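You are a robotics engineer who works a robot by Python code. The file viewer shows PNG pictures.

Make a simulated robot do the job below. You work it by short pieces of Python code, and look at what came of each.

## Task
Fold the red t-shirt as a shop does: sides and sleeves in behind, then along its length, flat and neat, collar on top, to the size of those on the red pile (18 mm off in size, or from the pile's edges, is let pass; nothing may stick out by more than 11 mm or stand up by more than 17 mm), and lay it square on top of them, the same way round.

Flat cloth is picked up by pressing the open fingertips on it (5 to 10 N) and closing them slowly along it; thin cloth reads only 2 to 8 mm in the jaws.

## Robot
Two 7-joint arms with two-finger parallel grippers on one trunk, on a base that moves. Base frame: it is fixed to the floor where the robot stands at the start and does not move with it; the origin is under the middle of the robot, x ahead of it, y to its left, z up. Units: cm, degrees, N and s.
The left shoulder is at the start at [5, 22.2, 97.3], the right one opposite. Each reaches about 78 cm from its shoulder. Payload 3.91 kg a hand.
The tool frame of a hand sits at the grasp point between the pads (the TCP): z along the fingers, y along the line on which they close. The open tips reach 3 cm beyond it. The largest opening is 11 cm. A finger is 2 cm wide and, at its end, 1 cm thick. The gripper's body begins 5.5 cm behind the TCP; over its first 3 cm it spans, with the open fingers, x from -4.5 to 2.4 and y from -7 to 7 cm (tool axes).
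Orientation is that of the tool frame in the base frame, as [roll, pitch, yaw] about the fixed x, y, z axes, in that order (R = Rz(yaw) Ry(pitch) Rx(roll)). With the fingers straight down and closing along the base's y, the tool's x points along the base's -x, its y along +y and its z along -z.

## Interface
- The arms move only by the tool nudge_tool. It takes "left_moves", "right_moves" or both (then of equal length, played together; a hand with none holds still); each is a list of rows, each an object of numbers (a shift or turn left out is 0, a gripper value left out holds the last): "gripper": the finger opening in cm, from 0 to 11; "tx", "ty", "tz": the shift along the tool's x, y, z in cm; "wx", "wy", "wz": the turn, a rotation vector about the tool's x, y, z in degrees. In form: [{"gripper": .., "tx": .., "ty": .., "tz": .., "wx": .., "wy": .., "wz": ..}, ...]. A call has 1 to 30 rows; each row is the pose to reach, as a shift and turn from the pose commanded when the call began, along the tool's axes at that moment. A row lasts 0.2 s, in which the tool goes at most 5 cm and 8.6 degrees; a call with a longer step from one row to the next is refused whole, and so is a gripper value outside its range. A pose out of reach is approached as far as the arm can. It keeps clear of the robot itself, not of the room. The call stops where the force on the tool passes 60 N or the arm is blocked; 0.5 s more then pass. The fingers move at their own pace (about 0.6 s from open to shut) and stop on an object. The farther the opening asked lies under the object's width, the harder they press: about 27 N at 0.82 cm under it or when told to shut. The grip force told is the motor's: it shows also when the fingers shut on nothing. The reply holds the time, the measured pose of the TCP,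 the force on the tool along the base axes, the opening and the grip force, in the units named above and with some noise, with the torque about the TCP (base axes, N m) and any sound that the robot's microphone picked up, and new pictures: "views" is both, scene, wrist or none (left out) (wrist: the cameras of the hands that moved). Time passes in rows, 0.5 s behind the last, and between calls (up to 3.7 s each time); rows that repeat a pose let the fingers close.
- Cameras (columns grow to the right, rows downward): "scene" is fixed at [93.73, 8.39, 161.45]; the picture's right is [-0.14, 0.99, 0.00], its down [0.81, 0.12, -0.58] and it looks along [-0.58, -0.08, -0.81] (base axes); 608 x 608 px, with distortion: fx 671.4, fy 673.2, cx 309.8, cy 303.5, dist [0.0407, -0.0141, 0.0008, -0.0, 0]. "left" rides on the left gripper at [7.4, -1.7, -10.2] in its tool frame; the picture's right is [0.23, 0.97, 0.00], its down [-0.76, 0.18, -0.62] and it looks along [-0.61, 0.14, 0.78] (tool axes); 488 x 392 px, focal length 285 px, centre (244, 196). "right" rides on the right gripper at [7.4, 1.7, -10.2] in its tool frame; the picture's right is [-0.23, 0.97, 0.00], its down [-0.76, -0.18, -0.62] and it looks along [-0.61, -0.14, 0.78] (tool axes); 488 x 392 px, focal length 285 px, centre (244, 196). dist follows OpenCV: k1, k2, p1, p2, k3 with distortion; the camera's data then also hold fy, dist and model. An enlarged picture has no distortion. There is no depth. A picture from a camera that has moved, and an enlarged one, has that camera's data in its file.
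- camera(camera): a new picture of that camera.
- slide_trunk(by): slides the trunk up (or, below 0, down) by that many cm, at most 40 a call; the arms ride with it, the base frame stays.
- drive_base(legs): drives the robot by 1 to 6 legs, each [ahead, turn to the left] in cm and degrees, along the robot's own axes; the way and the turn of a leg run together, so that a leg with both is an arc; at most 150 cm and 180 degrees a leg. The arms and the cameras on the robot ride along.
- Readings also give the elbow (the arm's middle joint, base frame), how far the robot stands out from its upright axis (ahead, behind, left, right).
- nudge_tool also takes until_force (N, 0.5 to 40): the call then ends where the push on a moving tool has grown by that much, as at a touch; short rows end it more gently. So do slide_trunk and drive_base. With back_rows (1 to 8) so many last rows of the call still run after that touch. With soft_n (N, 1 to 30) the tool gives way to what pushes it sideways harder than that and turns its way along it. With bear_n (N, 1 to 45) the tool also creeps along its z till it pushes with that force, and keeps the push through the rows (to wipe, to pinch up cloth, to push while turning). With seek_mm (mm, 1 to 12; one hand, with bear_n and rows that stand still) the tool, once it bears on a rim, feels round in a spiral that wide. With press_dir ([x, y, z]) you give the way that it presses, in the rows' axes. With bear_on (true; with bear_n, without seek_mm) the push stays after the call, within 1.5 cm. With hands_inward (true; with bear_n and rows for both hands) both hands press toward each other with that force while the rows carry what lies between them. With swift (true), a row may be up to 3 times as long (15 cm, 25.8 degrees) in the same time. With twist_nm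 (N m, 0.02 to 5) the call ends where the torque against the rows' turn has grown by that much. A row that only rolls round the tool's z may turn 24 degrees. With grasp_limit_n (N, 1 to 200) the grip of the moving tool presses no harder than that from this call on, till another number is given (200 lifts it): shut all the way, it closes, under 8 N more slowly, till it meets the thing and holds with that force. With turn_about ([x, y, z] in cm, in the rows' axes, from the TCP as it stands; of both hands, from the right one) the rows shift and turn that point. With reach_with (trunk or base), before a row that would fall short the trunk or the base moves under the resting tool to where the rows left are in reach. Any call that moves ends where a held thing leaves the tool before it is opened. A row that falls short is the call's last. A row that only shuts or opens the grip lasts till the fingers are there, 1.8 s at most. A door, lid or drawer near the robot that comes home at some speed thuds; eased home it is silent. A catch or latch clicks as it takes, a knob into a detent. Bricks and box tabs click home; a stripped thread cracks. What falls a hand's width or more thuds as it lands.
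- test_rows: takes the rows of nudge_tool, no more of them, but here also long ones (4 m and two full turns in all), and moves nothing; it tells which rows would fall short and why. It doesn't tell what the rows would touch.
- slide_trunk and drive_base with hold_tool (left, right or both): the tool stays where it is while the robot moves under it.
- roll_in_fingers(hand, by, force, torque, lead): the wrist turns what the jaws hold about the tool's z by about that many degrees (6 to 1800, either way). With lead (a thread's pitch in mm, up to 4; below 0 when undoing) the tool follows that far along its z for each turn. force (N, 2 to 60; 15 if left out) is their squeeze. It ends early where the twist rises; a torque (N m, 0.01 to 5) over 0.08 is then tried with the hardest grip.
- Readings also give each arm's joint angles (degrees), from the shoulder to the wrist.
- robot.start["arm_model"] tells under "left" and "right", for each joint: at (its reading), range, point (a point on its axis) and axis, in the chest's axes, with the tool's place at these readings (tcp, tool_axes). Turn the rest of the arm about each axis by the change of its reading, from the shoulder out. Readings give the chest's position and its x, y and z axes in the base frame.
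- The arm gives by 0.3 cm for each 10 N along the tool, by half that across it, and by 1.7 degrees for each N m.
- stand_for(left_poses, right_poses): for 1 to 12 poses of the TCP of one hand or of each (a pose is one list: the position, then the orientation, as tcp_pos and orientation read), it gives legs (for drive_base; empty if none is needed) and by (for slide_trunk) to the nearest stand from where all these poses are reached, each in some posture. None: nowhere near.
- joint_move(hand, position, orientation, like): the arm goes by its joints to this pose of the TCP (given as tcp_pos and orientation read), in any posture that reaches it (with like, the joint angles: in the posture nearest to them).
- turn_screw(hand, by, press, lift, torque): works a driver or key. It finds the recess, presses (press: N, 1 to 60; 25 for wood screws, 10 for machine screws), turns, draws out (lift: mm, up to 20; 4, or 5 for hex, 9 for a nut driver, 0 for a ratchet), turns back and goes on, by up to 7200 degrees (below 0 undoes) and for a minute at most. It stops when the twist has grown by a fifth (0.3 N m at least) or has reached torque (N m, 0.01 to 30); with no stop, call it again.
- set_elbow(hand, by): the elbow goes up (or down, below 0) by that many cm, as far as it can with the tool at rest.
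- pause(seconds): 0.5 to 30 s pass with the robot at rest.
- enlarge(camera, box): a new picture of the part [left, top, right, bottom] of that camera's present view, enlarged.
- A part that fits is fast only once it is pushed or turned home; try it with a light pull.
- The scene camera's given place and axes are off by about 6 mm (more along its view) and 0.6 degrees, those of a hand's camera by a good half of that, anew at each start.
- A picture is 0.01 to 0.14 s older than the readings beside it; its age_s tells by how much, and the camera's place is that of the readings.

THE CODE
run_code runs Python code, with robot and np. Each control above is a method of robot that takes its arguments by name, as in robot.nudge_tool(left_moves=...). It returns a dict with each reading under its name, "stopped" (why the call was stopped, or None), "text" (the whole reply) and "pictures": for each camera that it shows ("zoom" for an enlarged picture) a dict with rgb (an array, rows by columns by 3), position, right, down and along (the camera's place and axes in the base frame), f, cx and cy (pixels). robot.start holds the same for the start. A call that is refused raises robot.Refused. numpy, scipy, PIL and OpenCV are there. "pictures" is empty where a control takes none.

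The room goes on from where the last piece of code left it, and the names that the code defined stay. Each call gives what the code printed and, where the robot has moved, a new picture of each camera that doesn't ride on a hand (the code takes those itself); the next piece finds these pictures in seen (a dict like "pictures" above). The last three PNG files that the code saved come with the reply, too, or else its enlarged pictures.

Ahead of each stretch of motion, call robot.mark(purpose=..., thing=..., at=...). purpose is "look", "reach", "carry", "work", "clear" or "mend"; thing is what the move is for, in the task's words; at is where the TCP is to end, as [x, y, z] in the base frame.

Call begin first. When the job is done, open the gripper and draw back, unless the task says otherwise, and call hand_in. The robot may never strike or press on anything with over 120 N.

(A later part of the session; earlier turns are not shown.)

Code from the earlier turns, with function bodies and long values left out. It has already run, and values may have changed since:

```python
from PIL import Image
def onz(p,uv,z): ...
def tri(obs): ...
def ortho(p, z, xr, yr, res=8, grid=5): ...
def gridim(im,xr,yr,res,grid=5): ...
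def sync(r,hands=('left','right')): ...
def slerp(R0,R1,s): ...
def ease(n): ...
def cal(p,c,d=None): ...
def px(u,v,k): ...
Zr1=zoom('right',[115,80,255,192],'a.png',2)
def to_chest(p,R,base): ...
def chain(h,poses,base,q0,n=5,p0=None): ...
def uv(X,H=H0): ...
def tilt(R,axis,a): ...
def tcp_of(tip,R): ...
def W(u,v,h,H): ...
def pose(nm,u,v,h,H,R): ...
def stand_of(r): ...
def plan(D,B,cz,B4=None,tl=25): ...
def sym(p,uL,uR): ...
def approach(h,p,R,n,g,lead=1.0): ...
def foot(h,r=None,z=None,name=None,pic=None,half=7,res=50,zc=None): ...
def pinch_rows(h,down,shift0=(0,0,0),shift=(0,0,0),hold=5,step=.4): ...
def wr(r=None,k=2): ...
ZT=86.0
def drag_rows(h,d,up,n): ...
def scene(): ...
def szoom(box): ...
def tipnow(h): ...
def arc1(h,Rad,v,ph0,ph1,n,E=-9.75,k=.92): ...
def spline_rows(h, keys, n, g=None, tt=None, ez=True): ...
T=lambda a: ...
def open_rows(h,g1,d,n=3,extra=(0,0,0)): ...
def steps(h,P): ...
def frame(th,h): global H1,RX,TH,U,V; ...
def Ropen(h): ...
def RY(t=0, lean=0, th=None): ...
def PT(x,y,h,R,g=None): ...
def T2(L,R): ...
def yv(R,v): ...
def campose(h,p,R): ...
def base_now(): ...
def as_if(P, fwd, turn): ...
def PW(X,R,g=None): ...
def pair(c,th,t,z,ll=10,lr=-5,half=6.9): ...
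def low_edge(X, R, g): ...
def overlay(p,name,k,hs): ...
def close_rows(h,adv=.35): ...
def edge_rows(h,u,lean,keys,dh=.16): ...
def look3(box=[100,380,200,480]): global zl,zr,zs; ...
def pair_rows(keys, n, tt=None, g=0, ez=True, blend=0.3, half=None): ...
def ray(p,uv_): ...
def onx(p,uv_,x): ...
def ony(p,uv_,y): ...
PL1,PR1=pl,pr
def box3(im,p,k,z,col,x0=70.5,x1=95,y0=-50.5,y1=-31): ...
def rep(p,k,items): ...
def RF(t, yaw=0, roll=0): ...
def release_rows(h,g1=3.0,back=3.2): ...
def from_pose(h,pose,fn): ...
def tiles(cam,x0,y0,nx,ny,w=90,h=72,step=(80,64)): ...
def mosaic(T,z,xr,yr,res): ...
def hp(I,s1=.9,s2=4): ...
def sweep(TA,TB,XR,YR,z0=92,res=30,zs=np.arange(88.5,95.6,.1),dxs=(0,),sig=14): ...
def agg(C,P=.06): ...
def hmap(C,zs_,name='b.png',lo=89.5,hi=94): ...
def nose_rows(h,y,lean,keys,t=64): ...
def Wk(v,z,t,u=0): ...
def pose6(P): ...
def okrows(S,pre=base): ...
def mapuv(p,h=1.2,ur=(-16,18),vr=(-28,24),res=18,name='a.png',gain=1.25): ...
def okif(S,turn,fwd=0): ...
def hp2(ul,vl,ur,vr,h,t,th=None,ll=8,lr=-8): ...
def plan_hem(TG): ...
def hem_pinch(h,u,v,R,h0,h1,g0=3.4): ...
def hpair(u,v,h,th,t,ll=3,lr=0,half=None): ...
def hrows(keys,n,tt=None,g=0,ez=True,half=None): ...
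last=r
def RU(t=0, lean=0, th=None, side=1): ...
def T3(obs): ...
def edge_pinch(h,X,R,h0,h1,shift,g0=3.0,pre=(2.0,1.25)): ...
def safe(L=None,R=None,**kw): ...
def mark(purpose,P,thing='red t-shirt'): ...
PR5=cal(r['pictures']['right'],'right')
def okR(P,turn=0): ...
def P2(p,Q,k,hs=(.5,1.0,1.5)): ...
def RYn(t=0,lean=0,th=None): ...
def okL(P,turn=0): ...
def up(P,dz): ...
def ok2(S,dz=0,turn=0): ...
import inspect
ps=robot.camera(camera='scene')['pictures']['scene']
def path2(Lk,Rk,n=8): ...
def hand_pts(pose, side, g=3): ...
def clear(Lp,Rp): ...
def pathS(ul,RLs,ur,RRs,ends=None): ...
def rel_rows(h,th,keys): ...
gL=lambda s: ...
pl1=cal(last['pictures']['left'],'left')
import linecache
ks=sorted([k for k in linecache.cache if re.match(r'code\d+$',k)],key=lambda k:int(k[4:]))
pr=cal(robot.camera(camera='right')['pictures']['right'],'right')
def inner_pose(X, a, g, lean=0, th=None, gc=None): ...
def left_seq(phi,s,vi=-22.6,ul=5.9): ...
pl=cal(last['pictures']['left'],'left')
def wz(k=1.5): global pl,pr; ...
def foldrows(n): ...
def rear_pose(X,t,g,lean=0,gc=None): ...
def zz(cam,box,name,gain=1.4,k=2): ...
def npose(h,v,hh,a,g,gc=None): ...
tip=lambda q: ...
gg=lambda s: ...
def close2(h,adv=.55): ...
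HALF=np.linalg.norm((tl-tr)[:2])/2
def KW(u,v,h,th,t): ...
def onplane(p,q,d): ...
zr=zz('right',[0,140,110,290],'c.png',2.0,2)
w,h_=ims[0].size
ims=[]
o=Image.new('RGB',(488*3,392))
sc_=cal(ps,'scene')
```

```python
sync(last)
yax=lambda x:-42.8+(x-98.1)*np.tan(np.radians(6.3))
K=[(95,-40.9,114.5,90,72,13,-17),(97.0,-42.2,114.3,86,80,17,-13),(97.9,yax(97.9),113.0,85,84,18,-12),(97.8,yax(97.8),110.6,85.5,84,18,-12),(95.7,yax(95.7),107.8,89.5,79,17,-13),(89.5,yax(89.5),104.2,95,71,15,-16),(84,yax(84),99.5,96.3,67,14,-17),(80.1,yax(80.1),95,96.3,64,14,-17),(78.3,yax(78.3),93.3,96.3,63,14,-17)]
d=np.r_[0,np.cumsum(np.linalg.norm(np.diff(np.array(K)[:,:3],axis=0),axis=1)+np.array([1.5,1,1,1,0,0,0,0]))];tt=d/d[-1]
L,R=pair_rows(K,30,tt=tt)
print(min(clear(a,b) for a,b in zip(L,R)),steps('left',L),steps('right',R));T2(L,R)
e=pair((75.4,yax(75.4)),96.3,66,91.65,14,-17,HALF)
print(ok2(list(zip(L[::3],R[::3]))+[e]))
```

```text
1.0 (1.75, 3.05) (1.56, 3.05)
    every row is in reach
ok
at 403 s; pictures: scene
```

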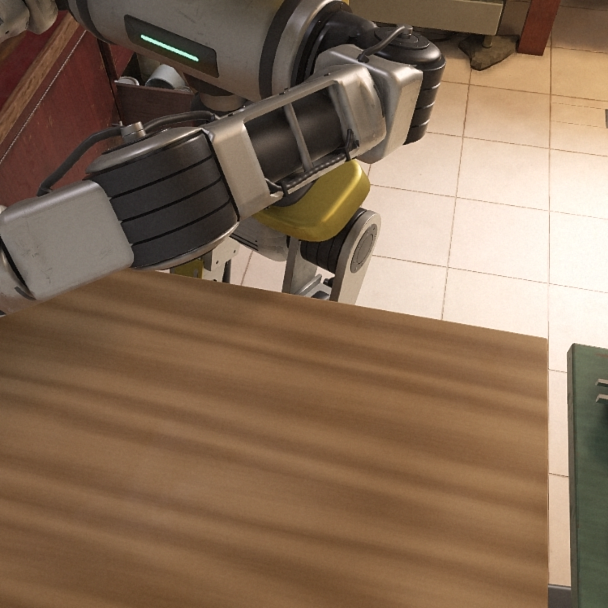

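```python
Ll,Rl=L,R
xs=[((a[0]+a[1].apply([0,0,3])+b[0]+b[1].apply([0,0,3]))/2).round(1) for a,b in zip(Ll,Rl)]
i0=next(i for i,c in enumerate(xs) if c[2]<107.4);print(i0,xs[i0])
mark('carry',[e[0]],'folded red t-shirt');r=safe(Ll[:i0+1],Rl[:i0+1],views='wrist');wz(1.4);PLb,PRb=pl,pr
```

```text
12 [ 95.  -43.1 107.3]
t 407.9 stopped None
left [92.25, -38.11, 107.88] [101.6, 3.3, 73.9] F [4.0, 0.9, -1.6] gap 0.74 gf 19.4 J [92.3, -5.2, -118.4, 45.0, 23.3, -51.4, 17.3] el [63.1, -7.5, 119.9]
right [92.17, -48.07, 107.88] [101.9, -2.8, 103.3] F [1.6, 2.1, 0.5] gap 0.67 gf 21.3 J [72.2, -3.3, 0.8, 20.3, -115.1, 37.5, -156.6] el [47.1, -42.3, 112.5]
base [24.24, -9.73, -23.9] chest [24.38, -9.85, 119.64] [-43.8, 4.4] out [81.0, 29.0, 29.0, 29.0]
at 408 s; pictures: scene, left.png, right.png
```

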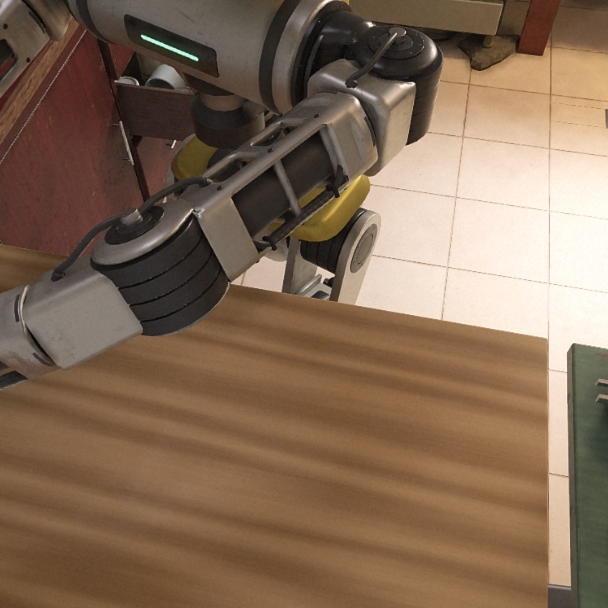

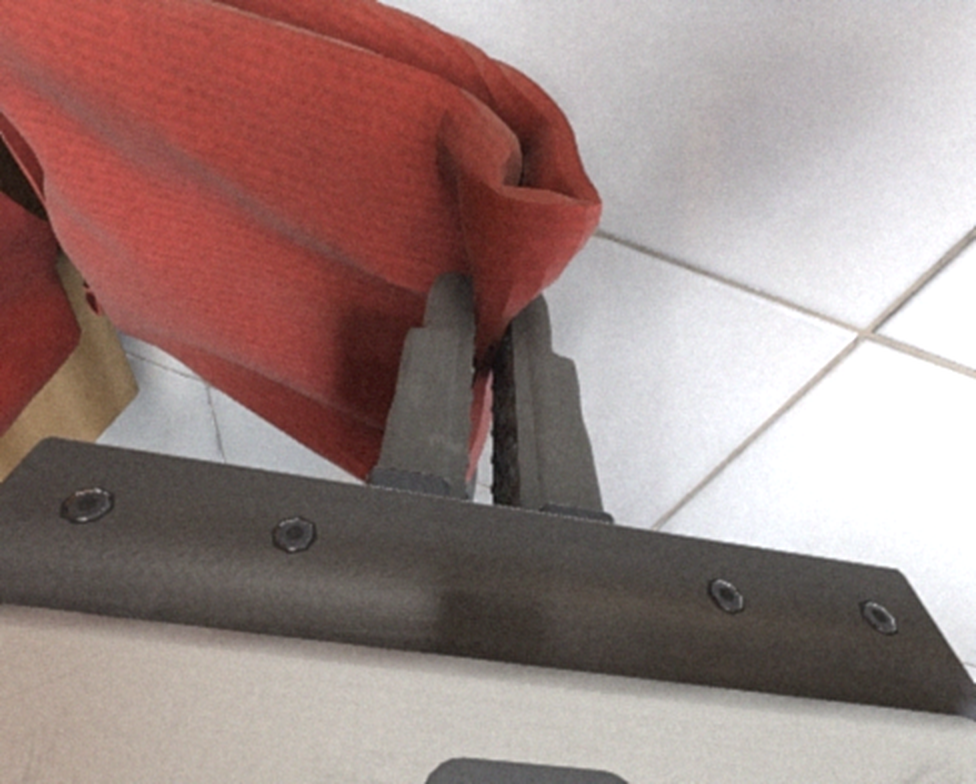

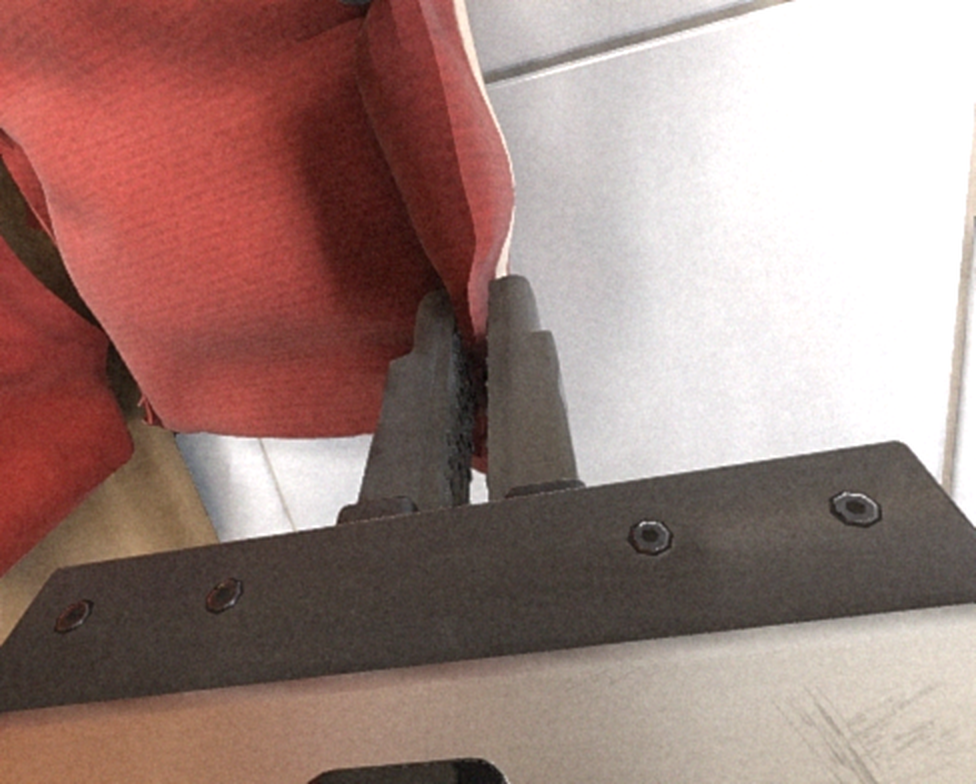

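```python
print('pile corner',tri([(pl,px(80,340,2)),(pr,px(133,455,2))]))
print('my hem corner',tri([(pl,px(90,300,2)),(pr,px(143,408,2))]))
print('pile right edge',[onz(pr,px(*q,2),89.2).round(1) for q in ((128,462),(60,520),(0,575))],[onz(pl,px(*q,2),89.2).round(1) for q in ((75,350),(0,433))])
print('my right edge',[[onx(pr,px(*q,2),x).round(1) for x in xs_] for q,xs_ in (((180,432),(98,99,100)),((270,438),(97,98)),((360,434),(96,97)))])
zl=zz('left',[0,40,150,230],'a.png',1.7);zr=zz('right',[0,50,170,290],'c.png',1.5)
```

```text
pile corner (array([ 97.03, -52.21,  89.38]), [0.01, 0.01])
my hem corner (array([ 98.34, -50.63,  89.55]), [0.03, 0.03])
pile right edge [array([ 96.8, -52.4,  89.2]), array([ 93.3, -52.7,  89.2]), array([ 90.8, -53.1,  89.2])] [array([ 96.7, -52.7,  89.2]), array([ 91.9, -52.9,  89.2])]
my right edge [[array([ 98. , -51.8,  91.4]), array([ 99. , -52.3,  90.2]), array([100. , -52.8,  88.9])], [array([ 97. , -51.8,  96.9]), array([ 98. , -52.4,  95.9])], [array([ 96. , -51.3, 101.5]), array([ 97. , -51.9, 100.8])]]
at 409 s; pictures: a.png, c.png
```

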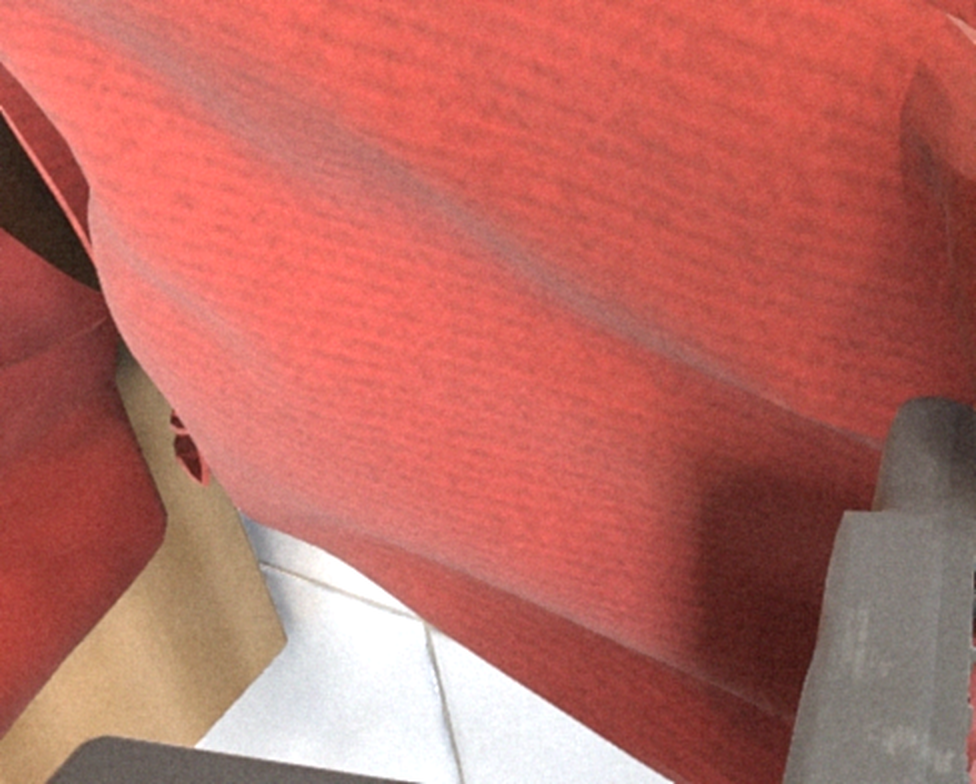

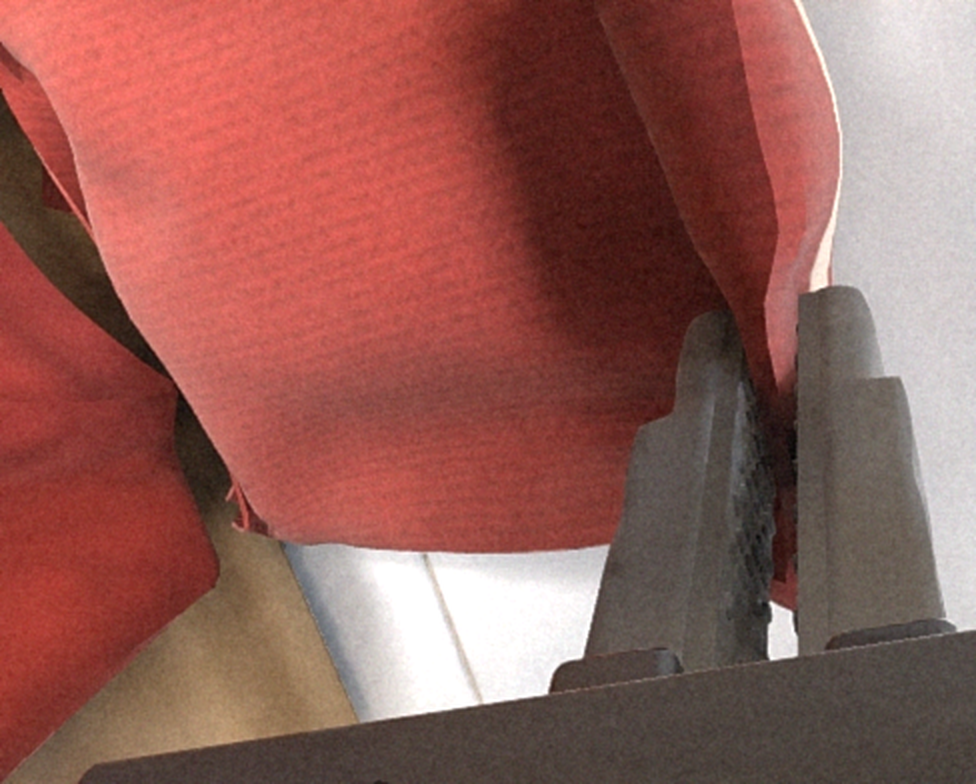

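```python
r=safe(Ll[i0+1:],Rl[i0+1:],views='wrist');wz(1.4);PLc,PRc=pl,pr
```

```text
t 412.5 stopped None
left [75.22, -40.48, 94.6] [116.0, 6.5, 83.8] F [2.7, 3.7, -1.5] gap 0.74 gf 19.4 J [82.3, -15.1, -117.1, 58.0, 30.0, -77.4, 29.3] el [59.6, -11.5, 114.9]
right [76.25, -50.26, 94.65] [115.8, -7.7, 111.3] F [0.5, 3.1, 2.0] gap 0.67 gf 21.4 J [36.9, 11.2, -3.2, 68.1, -118.1, 63.3, -137.6] el [35.2, -45.1, 97.4]
base [24.24, -9.73, -23.9] chest [24.36, -9.87, 119.57] [-43.8, 4.4] out [67.0, 29.0, 29.0, 35.0]
at 413 s; pictures: scene, left.png, right.png
```

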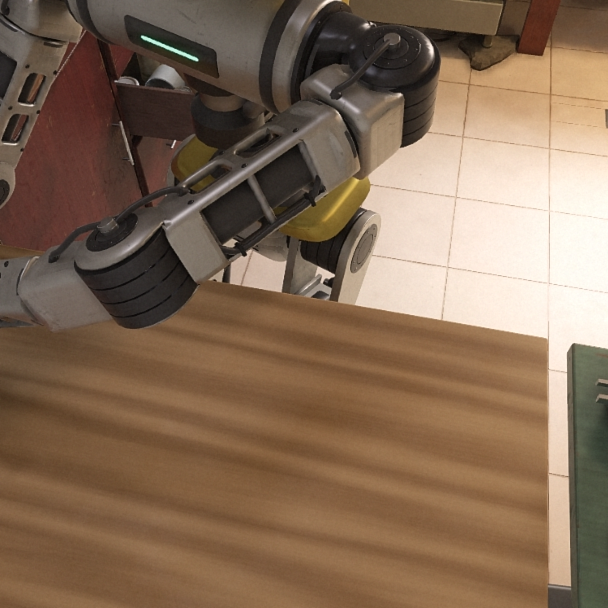

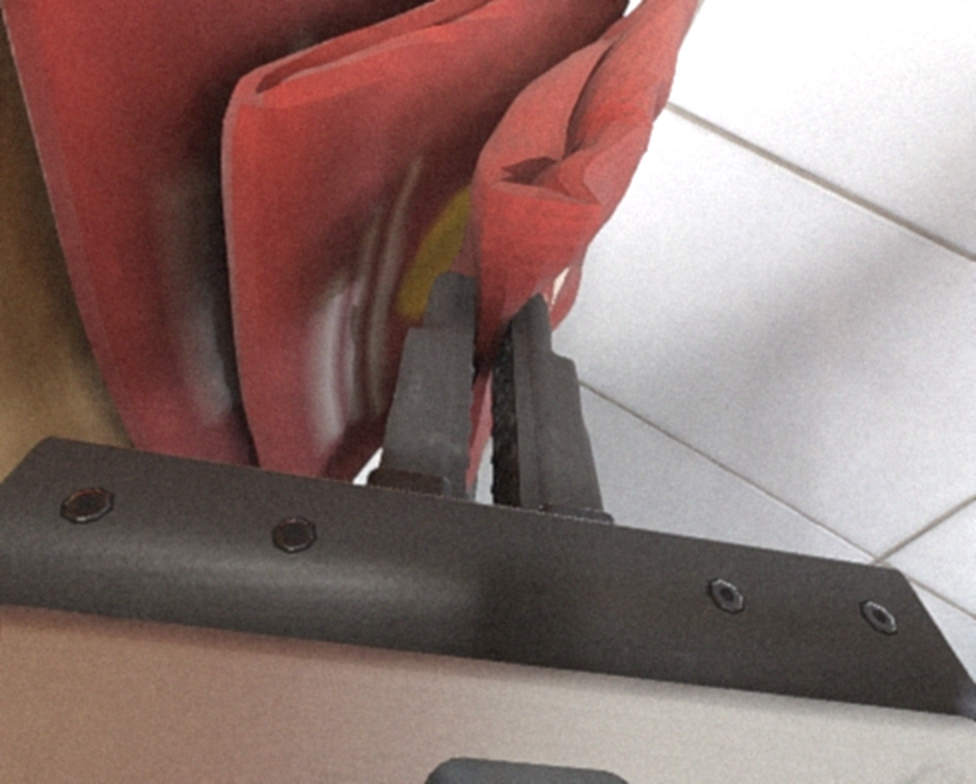

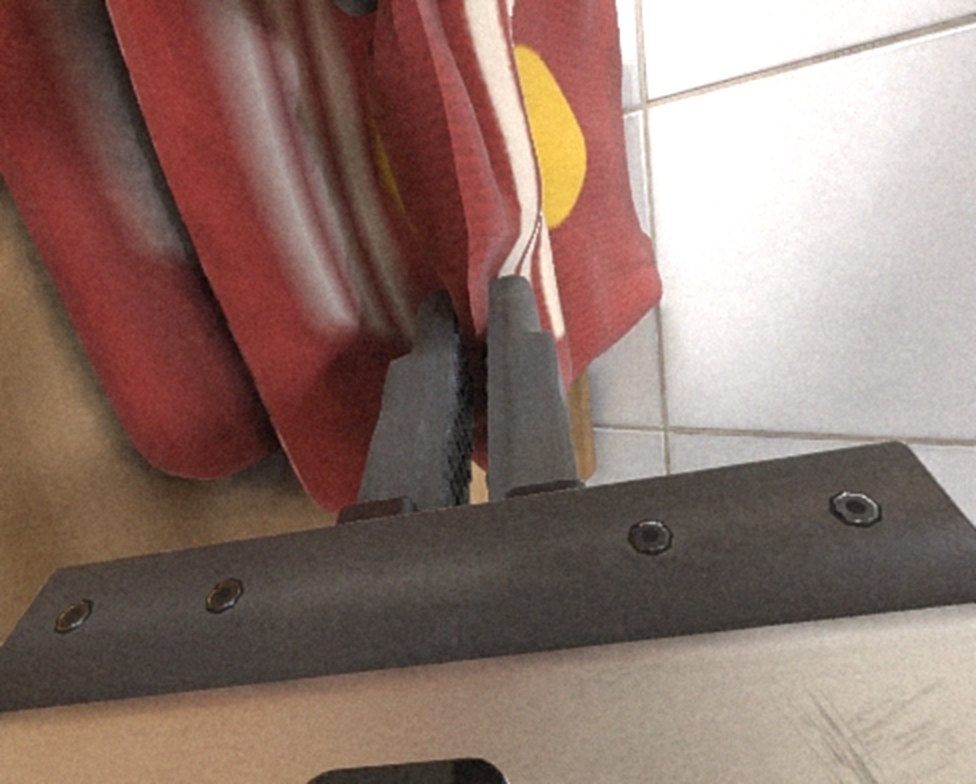

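```python
def rep(p,k,items):
    for nm,q,zs_ in items: print(nm,[tuple(onz(p,px(*q,k),z).round(1)) for z in zs_])
print(pl['position'].round(1),pr['position'].round(1))
rep(pl,2,[('upper nose-left corner',(232,92),(88.6,89,89.4)),('upper left edge low',(430,2),(88.3,88.7)),('upper left edge top',(500,5),(89.3,89.7)),('upper nose lower sil',(228,260),(88.5,89)),('upper nose lower sil2',(256,460),(88.5,89)),('lower nose',(2,10),(86.4,86.9)),('lower nose2',(130,440),(86.4,86.9))])
rep(pr,2,[('upper nose',(108,2),(88.5,89)),('upper nose2',(240,360),(88.5,89)),('upper right corner',(318,510),(88.5,89)),('lower nose',(0,175),(86.4,86.9)),('lower corner',(170,475),(86.4,86.9)),('my shoulder R',(661,298),(90,91,92)),('my neck R',(650,238),(90,91,92)),('my right edge',(572,385),(90.5,91,92))])
ims=[]
for p,z in ((pl,89.0),(pr,89.0),(PL1,89.0),(PR1,89.0)):
    A=ortho(p,z,(66,102),(-58,-28),12);ims.append(gridim(np.clip(A*1.5,0,255).astype(np.uint8),(66,102),(-58,-28),12,5))
w,h_=ims[0].size;o=Image.new('RGB',(w*4,h_))
for i,im in enumerate(ims): o.paste(im,(w*i,0))
o.save('b.png')
zl=zz('left',[220,0,380,150],'a.png',1.5);zr=zz('right',[240,0,380,220],'c.png',1.4)
```

```text
[ 66.2 -31.4  96.8] [ 66.1 -47.  101.7]
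upper nose-left corner [(74.1, -36.4, 88.6), (73.7, -36.2, 89.0), (73.4, -35.9, 89.4)]
upper left edge low [(81.0, -35.6, 88.3), (80.3, -35.4, 88.7)]
upper left edge top [(82.9, -35.5, 89.3), (82.0, -35.3, 89.7)]
upper nose lower sil [(73.9, -40.1, 88.5), (73.4, -39.6, 89.0)]
upper nose lower sil2 [(74.5, -48.6, 88.5), (74.0, -47.6, 89.0)]
lower nose [(71.9, -35.7, 86.4), (71.6, -35.5, 86.9)]
lower nose2 [(71.9, -46.7, 86.4), (71.7, -45.9, 86.9)]
upper nose [(74.0, -41.3, 88.5), (73.7, -41.5, 89.0)]
upper nose2 [(74.6, -49.2, 88.5), (74.3, -49.1, 89.0)]
upper right corner [(75.6, -54.0, 88.5), (75.3, -53.8, 89.0)]
lower nose [(71.8, -44.3, 86.4), (71.6, -44.4, 86.9)]
lower corner [(73.0, -51.9, 86.4), (72.8, -51.7, 86.9)]
my shoulder R [(106.3, -53.6, 90.0), (102.9, -53.1, 91.0), (99.4, -52.5, 92.0)]
my neck R [(104.9, -49.4, 90.0), (101.6, -49.2, 91.0), (98.3, -49.0, 92.0)]
my right edge [(89.3, -54.6, 90.5), (88.3, -54.2, 91.0), (86.2, -53.6, 92.0)]
at 417 s; pictures: b.png, a.png, c.png
```

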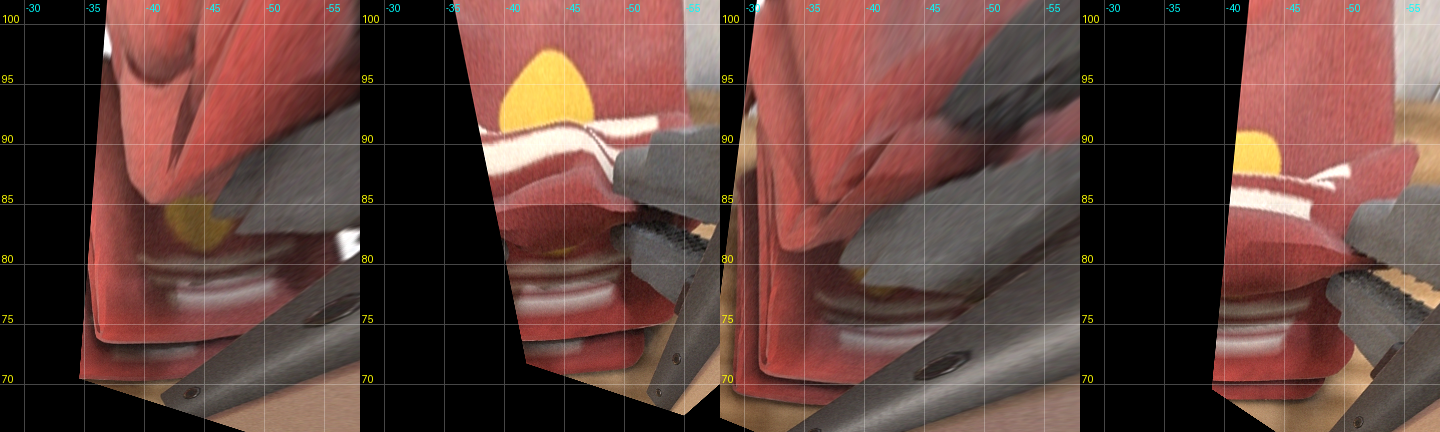

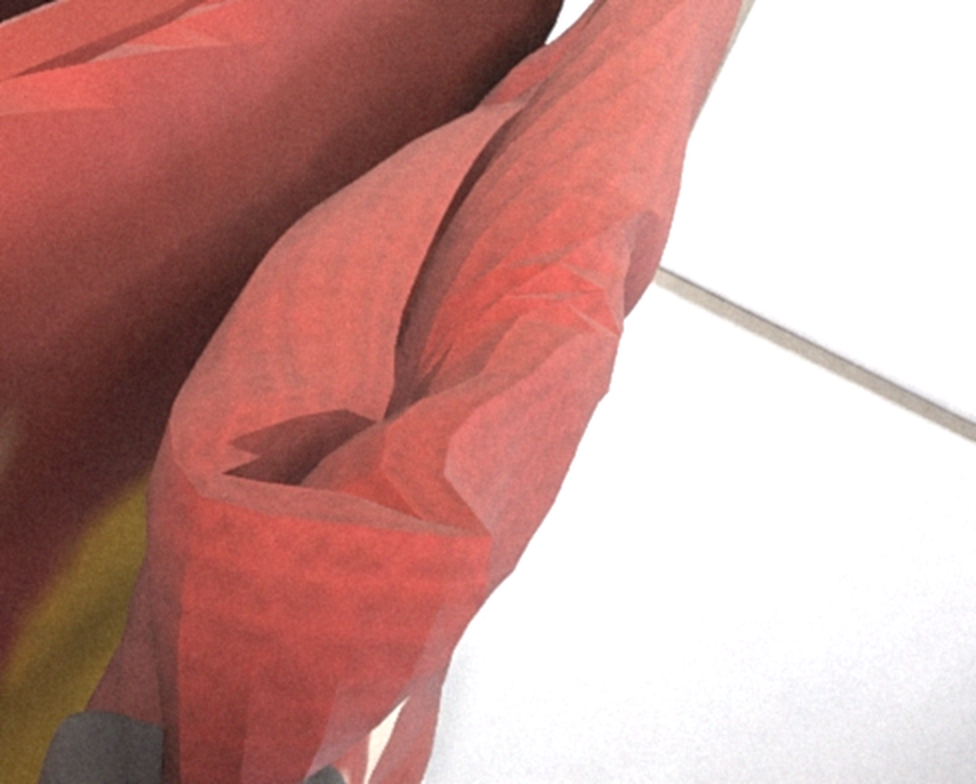

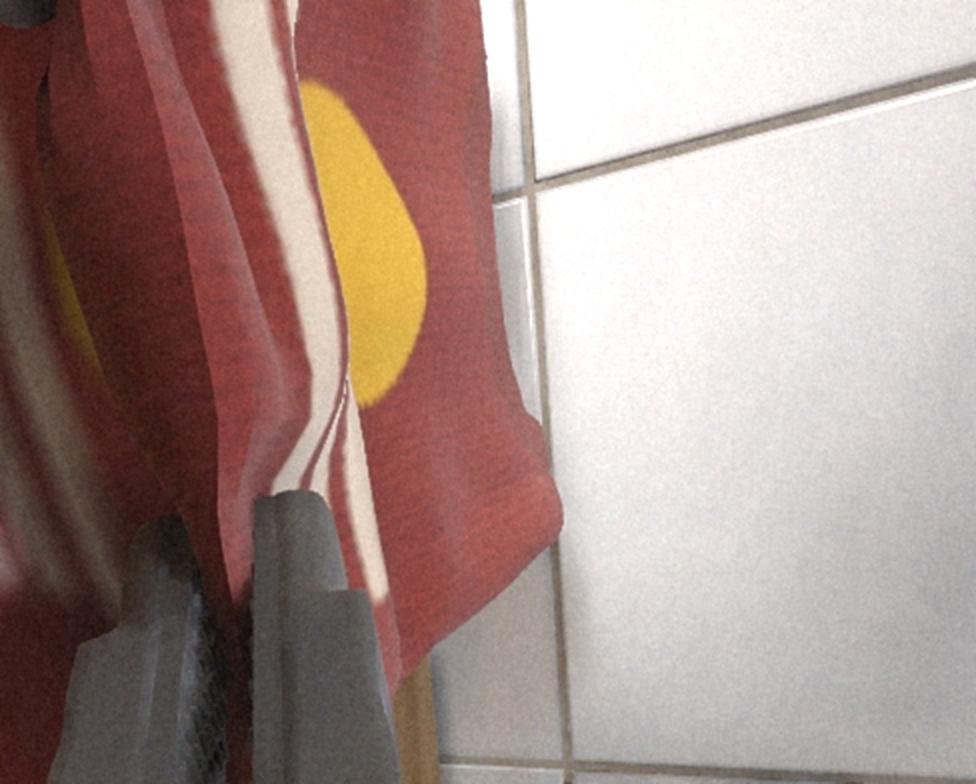

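```python
for nm,p,q,xs_ in (('left corner low',pl,(502,182),(75.5,76.5,77.5)),('left corner top',pl,(600,204),(75.5,76.5,77.5)),('hem half left edge',pl,(520,95),(79,81,83)),('hem half left edge2',pl,(606,40),(82,85,88)),('top half left edge',pl,(660,0),(84,87,90,93)),('right corner',pr,(485,472),(76.5,77.5,78.5))):
    print(nm,[tuple(onx(p,px(*q,2),x).round(1)) for x in xs_])
print('right corner',tri([(pr,px(485,472,2)),(pl,px(470,488,2))]))
print('left corner in earlier views',tri([(PLb,px(600,204,2)),(PLb,px(600,204,2))]) if 0 else '')
print(tipnow('left'),tipnow('right'))
```

```text
left corner low [(75.5, -36.2, 93.5), (76.5, -36.7, 93.2), (77.5, -37.2, 92.8)]
left corner top [(75.5, -35.7, 95.3), (76.5, -36.1, 95.1), (77.5, -36.6, 95.0)]
hem half left edge [(79.0, -35.9, 92.1), (81.0, -36.7, 91.3), (83.0, -37.4, 90.6)]
hem half left edge2 [(82.0, -34.9, 92.7), (85.0, -35.6, 91.9), (88.0, -36.3, 91.1)]
top half left edge [(84.0, -34.1, 93.1), (87.0, -34.5, 92.5), (90.0, -35.0, 91.9), (93.0, -35.4, 91.3)]
right corner [(76.5, -52.7, 94.1), (77.5, -53.2, 93.3), (78.5, -53.7, 92.6)]
right corner (array([ 79.88, -53.21,  93.45]), [1.67, 1.67])
left corner in earlier views 
[ 77.83785929 -40.79992214  93.3       ] [ 78.76214071 -49.17195856  93.3       ]
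at 417 s; pictures: none, as the robot has not moved
```

```python
sync(last)
K=[(78.3,yax(78.3),93.3,96.3,63,14,-17),(76.9,-45.1,92.25,96.3,65,14,-17),(75.5,-45.25,91.6,96.3,66,14,-17)]
L,R=pair_rows(K,7)
mark('carry',L,'folded red t-shirt');r=safe(L,R,views='wrist');wz(1.4);PLd,PRd=pl,pr
```

```text
t 418.8 stopped None
left [72.41, -40.6, 92.85] [113.7, 5.4, 83.5] F [3.2, 3.6, -2.5] gap 0.74 gf 19.2 J [77.8, -17.0, -116.4, 58.5, 24.2, -82.4, 30.3] el [58.5, -12.0, 112.8]
right [73.51, -50.53, 92.74] [113.4, -7.1, 111.9] F [2.1, 1.0, 1.9] gap 0.67 gf 21.0 J [30.4, 11.8, 0.2, 72.7, -114.8, 63.1, -142.2] el [32.6, -44.4, 95.4]
base [24.24, -9.73, -23.9] chest [24.36, -9.86, 119.55] [-43.8, 4.4] out [64.0, 29.0, 29.0, 36.0]
at 419 s; pictures: scene, left.png, right.png
```

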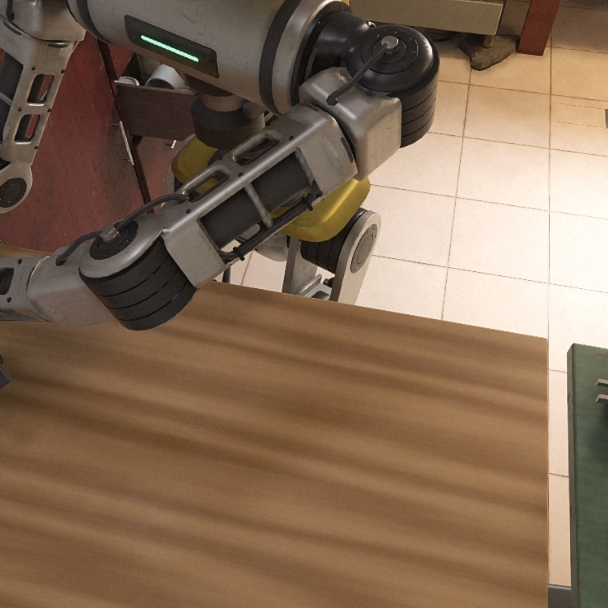

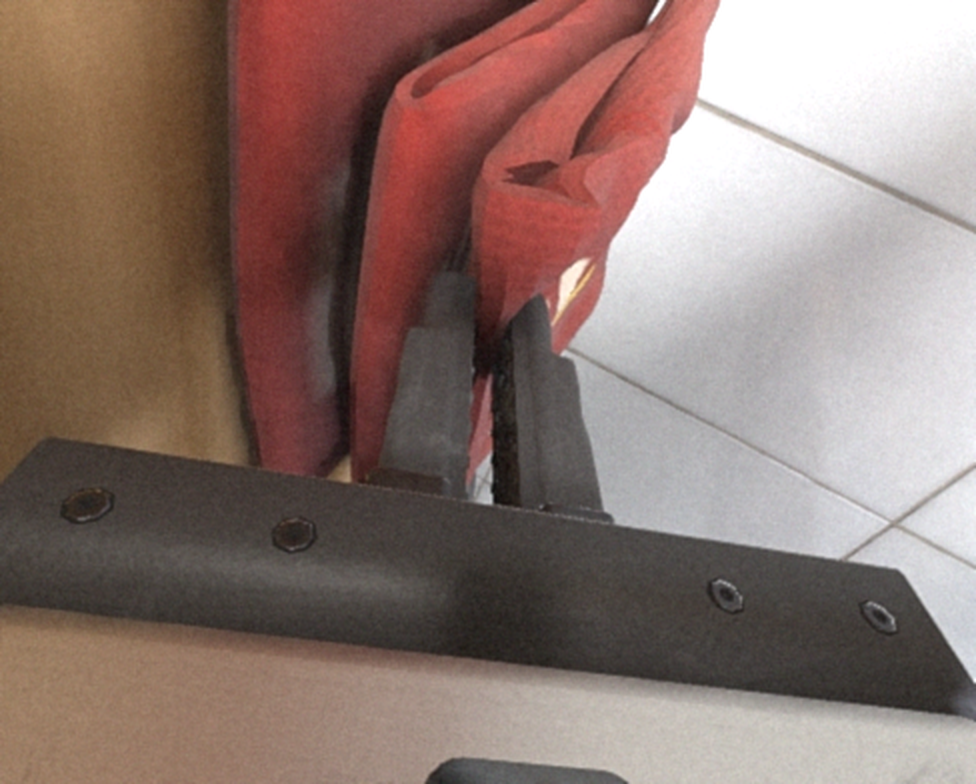

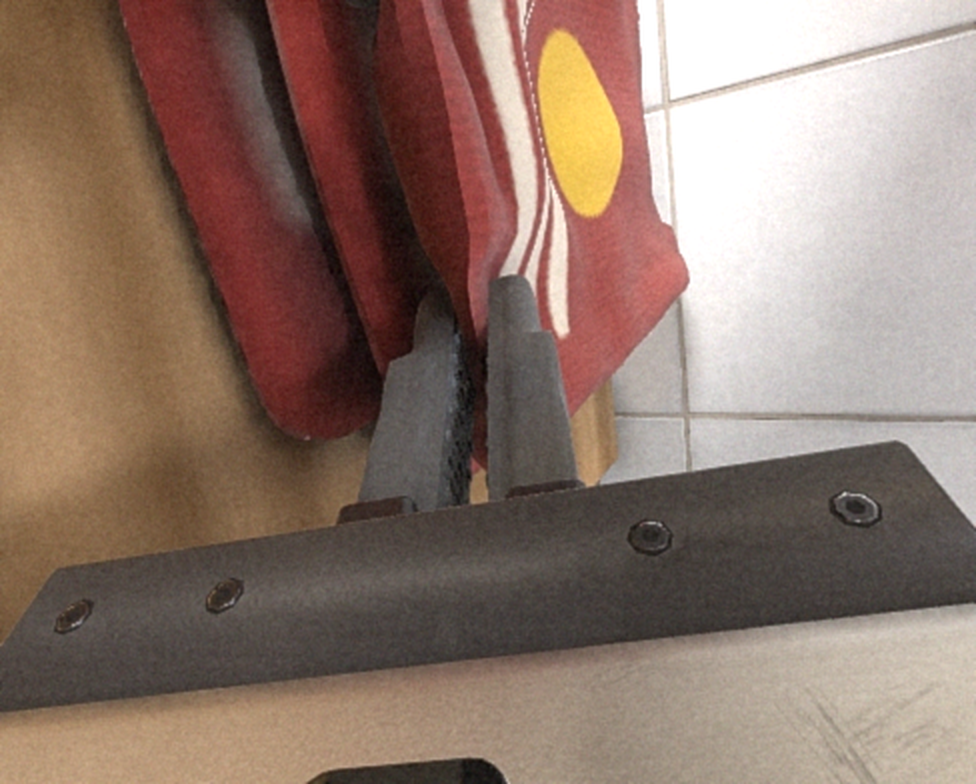

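```python
sync(last);out={}
for h,yy in (('left',-32),('right',-56)):
    A=release_rows(h);R0=A[-1][1];t0=A[-1][0]+R0.apply([0,0,3]);R1=RF(52)
    B=from_pose(h,A[-1],lambda:spline_rows(h,[([70.8,t0[1]+(yy-t0[1])*.6,97.0],slerp(R0,R1,.19)),([72,yy,102.5],slerp(R0,R1,.6)),([74,yy,106],R1)],19,g=3.0,tt=[.26,.62,1]))
    out[h]=A+B;print(h,steps(h,out[h]))
print([clear(a,b) for a,b in zip(out['left'],out['right'])])
mark('clear',out['left'],'folded red t-shirt');r=safe(out['left'],out['right'],views='wrist');wz(1.25);PLe,PRe=pl,pr
```

```text
left (1.45, 7.64)
right (1.28, 8.09)
[1.4, 1.4, 1.4, 1.4, 1.4, 1.4, 2.6, 4.0, 5.5, 6.9, 8.1, 8.9, 9.5, 10.4, 11.6, 13.0, 13.3, 12.7, 12.4, 12.4, 12.7, 13.0, 13.1, 13.1, 13.0]
t 424.6 stopped None
left [71.55, -31.87, 107.78] [179.7, -52.0, 0.1] F [0.7, 2.2, -0.6] gap 2.99 gf 0.0 J [111.8, -2.2, -114.0, 89.6, 64.5, -87.5, -62.5] el [62.2, -5.5, 129.9]
right [71.5, -56.03, 107.9] [-180.0, -52.3, -0.1] F [-0.9, 2.9, -0.8] gap 2.97 gf 0.1 J [43.9, 13.1, 0.2, 92.0, -148.4, 86.2, -15.9] el [37.0, -47.1, 100.2]
base [24.24, -9.73, -23.9] chest [24.36, -9.85, 119.64] [-43.8, 4.4] out [65.0, 29.0, 29.0, 34.0]
at 425 s; pictures: scene, left.png, right.png
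```

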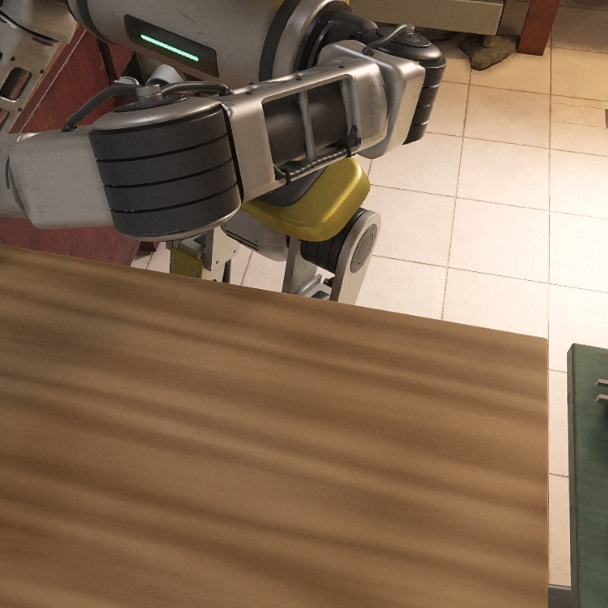

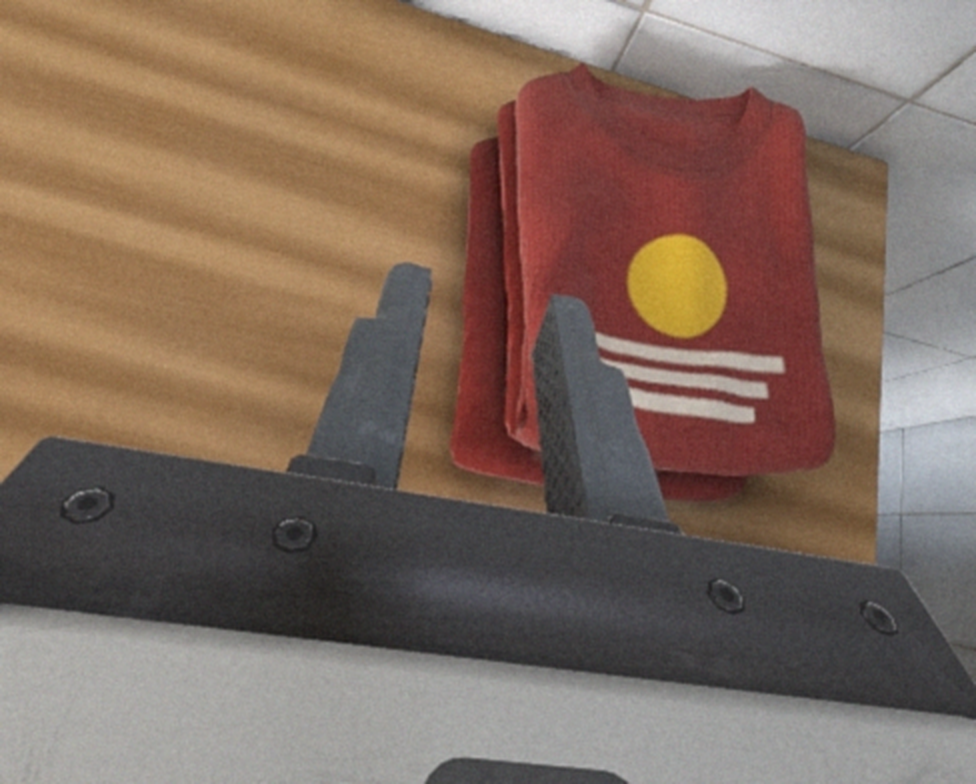

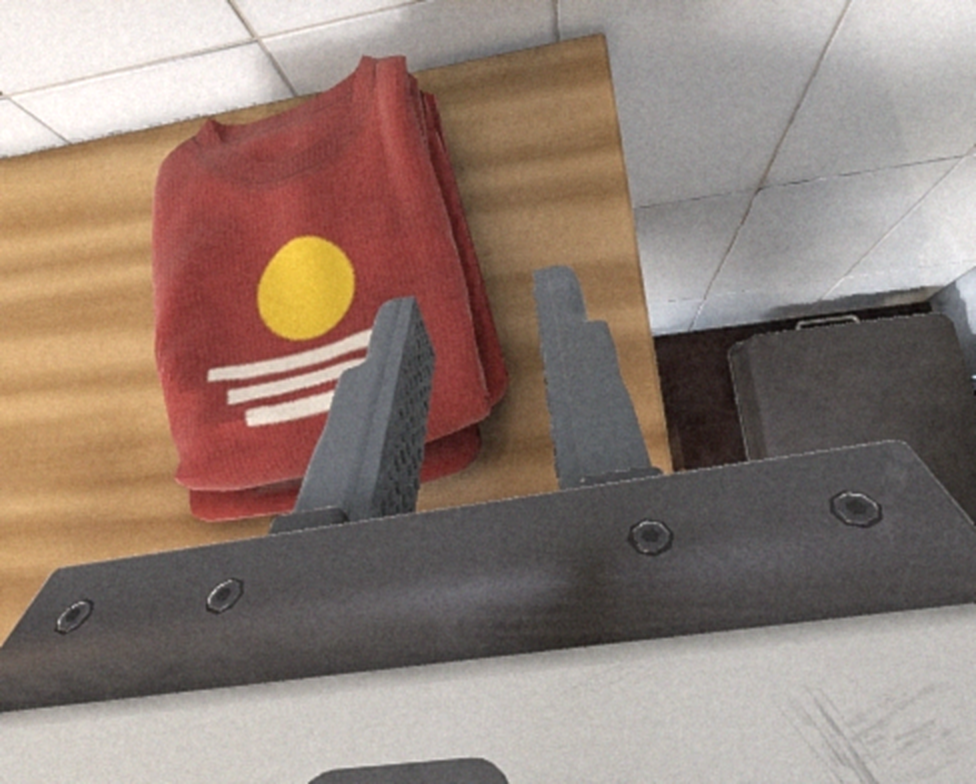

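```python
ZL=zz('left',[200,20,450,260],'a.png',1.3,2.4);ZR=zz('right',[40,20,290,270],'c.png',1.3,2.4)
print(ZL['rgb'].shape,ZR['rgb'].shape)
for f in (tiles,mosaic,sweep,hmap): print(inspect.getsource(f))
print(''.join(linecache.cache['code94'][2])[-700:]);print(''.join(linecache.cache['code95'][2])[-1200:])
```

```text
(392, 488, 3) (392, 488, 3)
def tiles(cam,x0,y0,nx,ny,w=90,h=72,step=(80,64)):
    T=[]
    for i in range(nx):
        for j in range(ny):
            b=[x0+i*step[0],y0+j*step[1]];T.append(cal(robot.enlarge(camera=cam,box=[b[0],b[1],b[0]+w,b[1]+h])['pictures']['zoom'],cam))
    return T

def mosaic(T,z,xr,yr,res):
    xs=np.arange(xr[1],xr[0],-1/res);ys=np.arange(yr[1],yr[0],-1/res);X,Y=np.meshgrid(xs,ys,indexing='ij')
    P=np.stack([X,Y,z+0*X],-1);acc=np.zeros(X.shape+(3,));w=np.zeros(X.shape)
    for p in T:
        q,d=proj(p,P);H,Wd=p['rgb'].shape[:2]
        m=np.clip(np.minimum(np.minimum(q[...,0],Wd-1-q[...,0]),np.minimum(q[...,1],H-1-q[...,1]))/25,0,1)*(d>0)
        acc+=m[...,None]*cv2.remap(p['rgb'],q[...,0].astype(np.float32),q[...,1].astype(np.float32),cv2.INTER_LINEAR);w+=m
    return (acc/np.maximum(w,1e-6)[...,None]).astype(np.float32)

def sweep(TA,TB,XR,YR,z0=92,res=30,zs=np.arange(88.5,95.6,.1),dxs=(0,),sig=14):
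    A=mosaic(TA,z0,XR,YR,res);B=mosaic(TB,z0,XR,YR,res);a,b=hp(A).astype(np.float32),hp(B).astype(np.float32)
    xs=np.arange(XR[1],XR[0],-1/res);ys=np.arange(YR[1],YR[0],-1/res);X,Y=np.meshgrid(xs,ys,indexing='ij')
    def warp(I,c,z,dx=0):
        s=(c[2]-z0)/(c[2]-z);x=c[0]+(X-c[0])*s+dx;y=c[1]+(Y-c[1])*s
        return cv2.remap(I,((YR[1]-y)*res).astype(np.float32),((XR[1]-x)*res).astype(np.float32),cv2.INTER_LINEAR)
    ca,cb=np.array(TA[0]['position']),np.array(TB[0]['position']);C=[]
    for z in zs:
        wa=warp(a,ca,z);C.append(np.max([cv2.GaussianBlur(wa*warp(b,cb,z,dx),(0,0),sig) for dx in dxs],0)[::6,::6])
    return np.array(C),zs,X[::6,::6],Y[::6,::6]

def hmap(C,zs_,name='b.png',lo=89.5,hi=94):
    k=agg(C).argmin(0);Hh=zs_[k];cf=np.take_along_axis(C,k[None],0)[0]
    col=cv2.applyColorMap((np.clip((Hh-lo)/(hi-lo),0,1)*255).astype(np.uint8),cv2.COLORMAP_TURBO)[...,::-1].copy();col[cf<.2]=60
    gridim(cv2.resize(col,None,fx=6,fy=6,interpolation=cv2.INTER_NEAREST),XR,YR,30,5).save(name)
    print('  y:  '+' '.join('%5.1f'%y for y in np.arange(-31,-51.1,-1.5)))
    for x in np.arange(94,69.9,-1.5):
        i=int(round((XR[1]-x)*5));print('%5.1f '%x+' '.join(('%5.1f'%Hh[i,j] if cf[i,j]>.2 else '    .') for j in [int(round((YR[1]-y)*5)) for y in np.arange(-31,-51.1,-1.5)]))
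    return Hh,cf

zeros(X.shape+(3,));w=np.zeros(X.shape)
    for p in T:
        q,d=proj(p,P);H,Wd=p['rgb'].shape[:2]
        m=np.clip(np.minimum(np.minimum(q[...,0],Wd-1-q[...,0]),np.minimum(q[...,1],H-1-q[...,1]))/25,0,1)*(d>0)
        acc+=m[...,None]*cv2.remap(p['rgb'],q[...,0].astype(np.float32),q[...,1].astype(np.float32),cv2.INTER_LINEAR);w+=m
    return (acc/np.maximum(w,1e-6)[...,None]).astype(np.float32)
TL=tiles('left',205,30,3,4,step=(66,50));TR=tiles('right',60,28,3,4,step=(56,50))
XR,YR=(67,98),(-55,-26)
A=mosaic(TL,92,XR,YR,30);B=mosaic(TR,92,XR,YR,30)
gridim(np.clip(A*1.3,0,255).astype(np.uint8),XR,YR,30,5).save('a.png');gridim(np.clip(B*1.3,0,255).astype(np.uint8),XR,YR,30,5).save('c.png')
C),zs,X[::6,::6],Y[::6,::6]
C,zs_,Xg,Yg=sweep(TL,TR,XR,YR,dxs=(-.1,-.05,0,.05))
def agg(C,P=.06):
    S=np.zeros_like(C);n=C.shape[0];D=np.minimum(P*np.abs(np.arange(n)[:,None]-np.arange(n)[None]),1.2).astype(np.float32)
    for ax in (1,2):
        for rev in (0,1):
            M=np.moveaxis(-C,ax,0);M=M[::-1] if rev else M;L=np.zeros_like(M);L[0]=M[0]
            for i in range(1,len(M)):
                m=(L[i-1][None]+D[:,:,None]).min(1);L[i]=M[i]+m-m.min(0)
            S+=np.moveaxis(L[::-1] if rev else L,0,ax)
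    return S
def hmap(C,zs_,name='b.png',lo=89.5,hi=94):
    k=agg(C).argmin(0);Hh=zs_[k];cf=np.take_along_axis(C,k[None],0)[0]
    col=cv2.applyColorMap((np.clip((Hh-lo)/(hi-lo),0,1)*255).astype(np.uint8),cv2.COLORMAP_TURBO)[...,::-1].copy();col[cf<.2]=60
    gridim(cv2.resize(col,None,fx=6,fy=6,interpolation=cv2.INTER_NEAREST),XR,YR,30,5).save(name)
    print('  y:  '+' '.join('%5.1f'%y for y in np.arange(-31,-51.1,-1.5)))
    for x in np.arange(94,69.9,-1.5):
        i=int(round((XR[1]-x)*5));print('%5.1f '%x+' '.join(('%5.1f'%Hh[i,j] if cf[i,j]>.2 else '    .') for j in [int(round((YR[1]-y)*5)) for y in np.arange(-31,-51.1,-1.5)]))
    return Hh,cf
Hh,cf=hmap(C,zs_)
at 425 s; pictures: a.png, c.png
```

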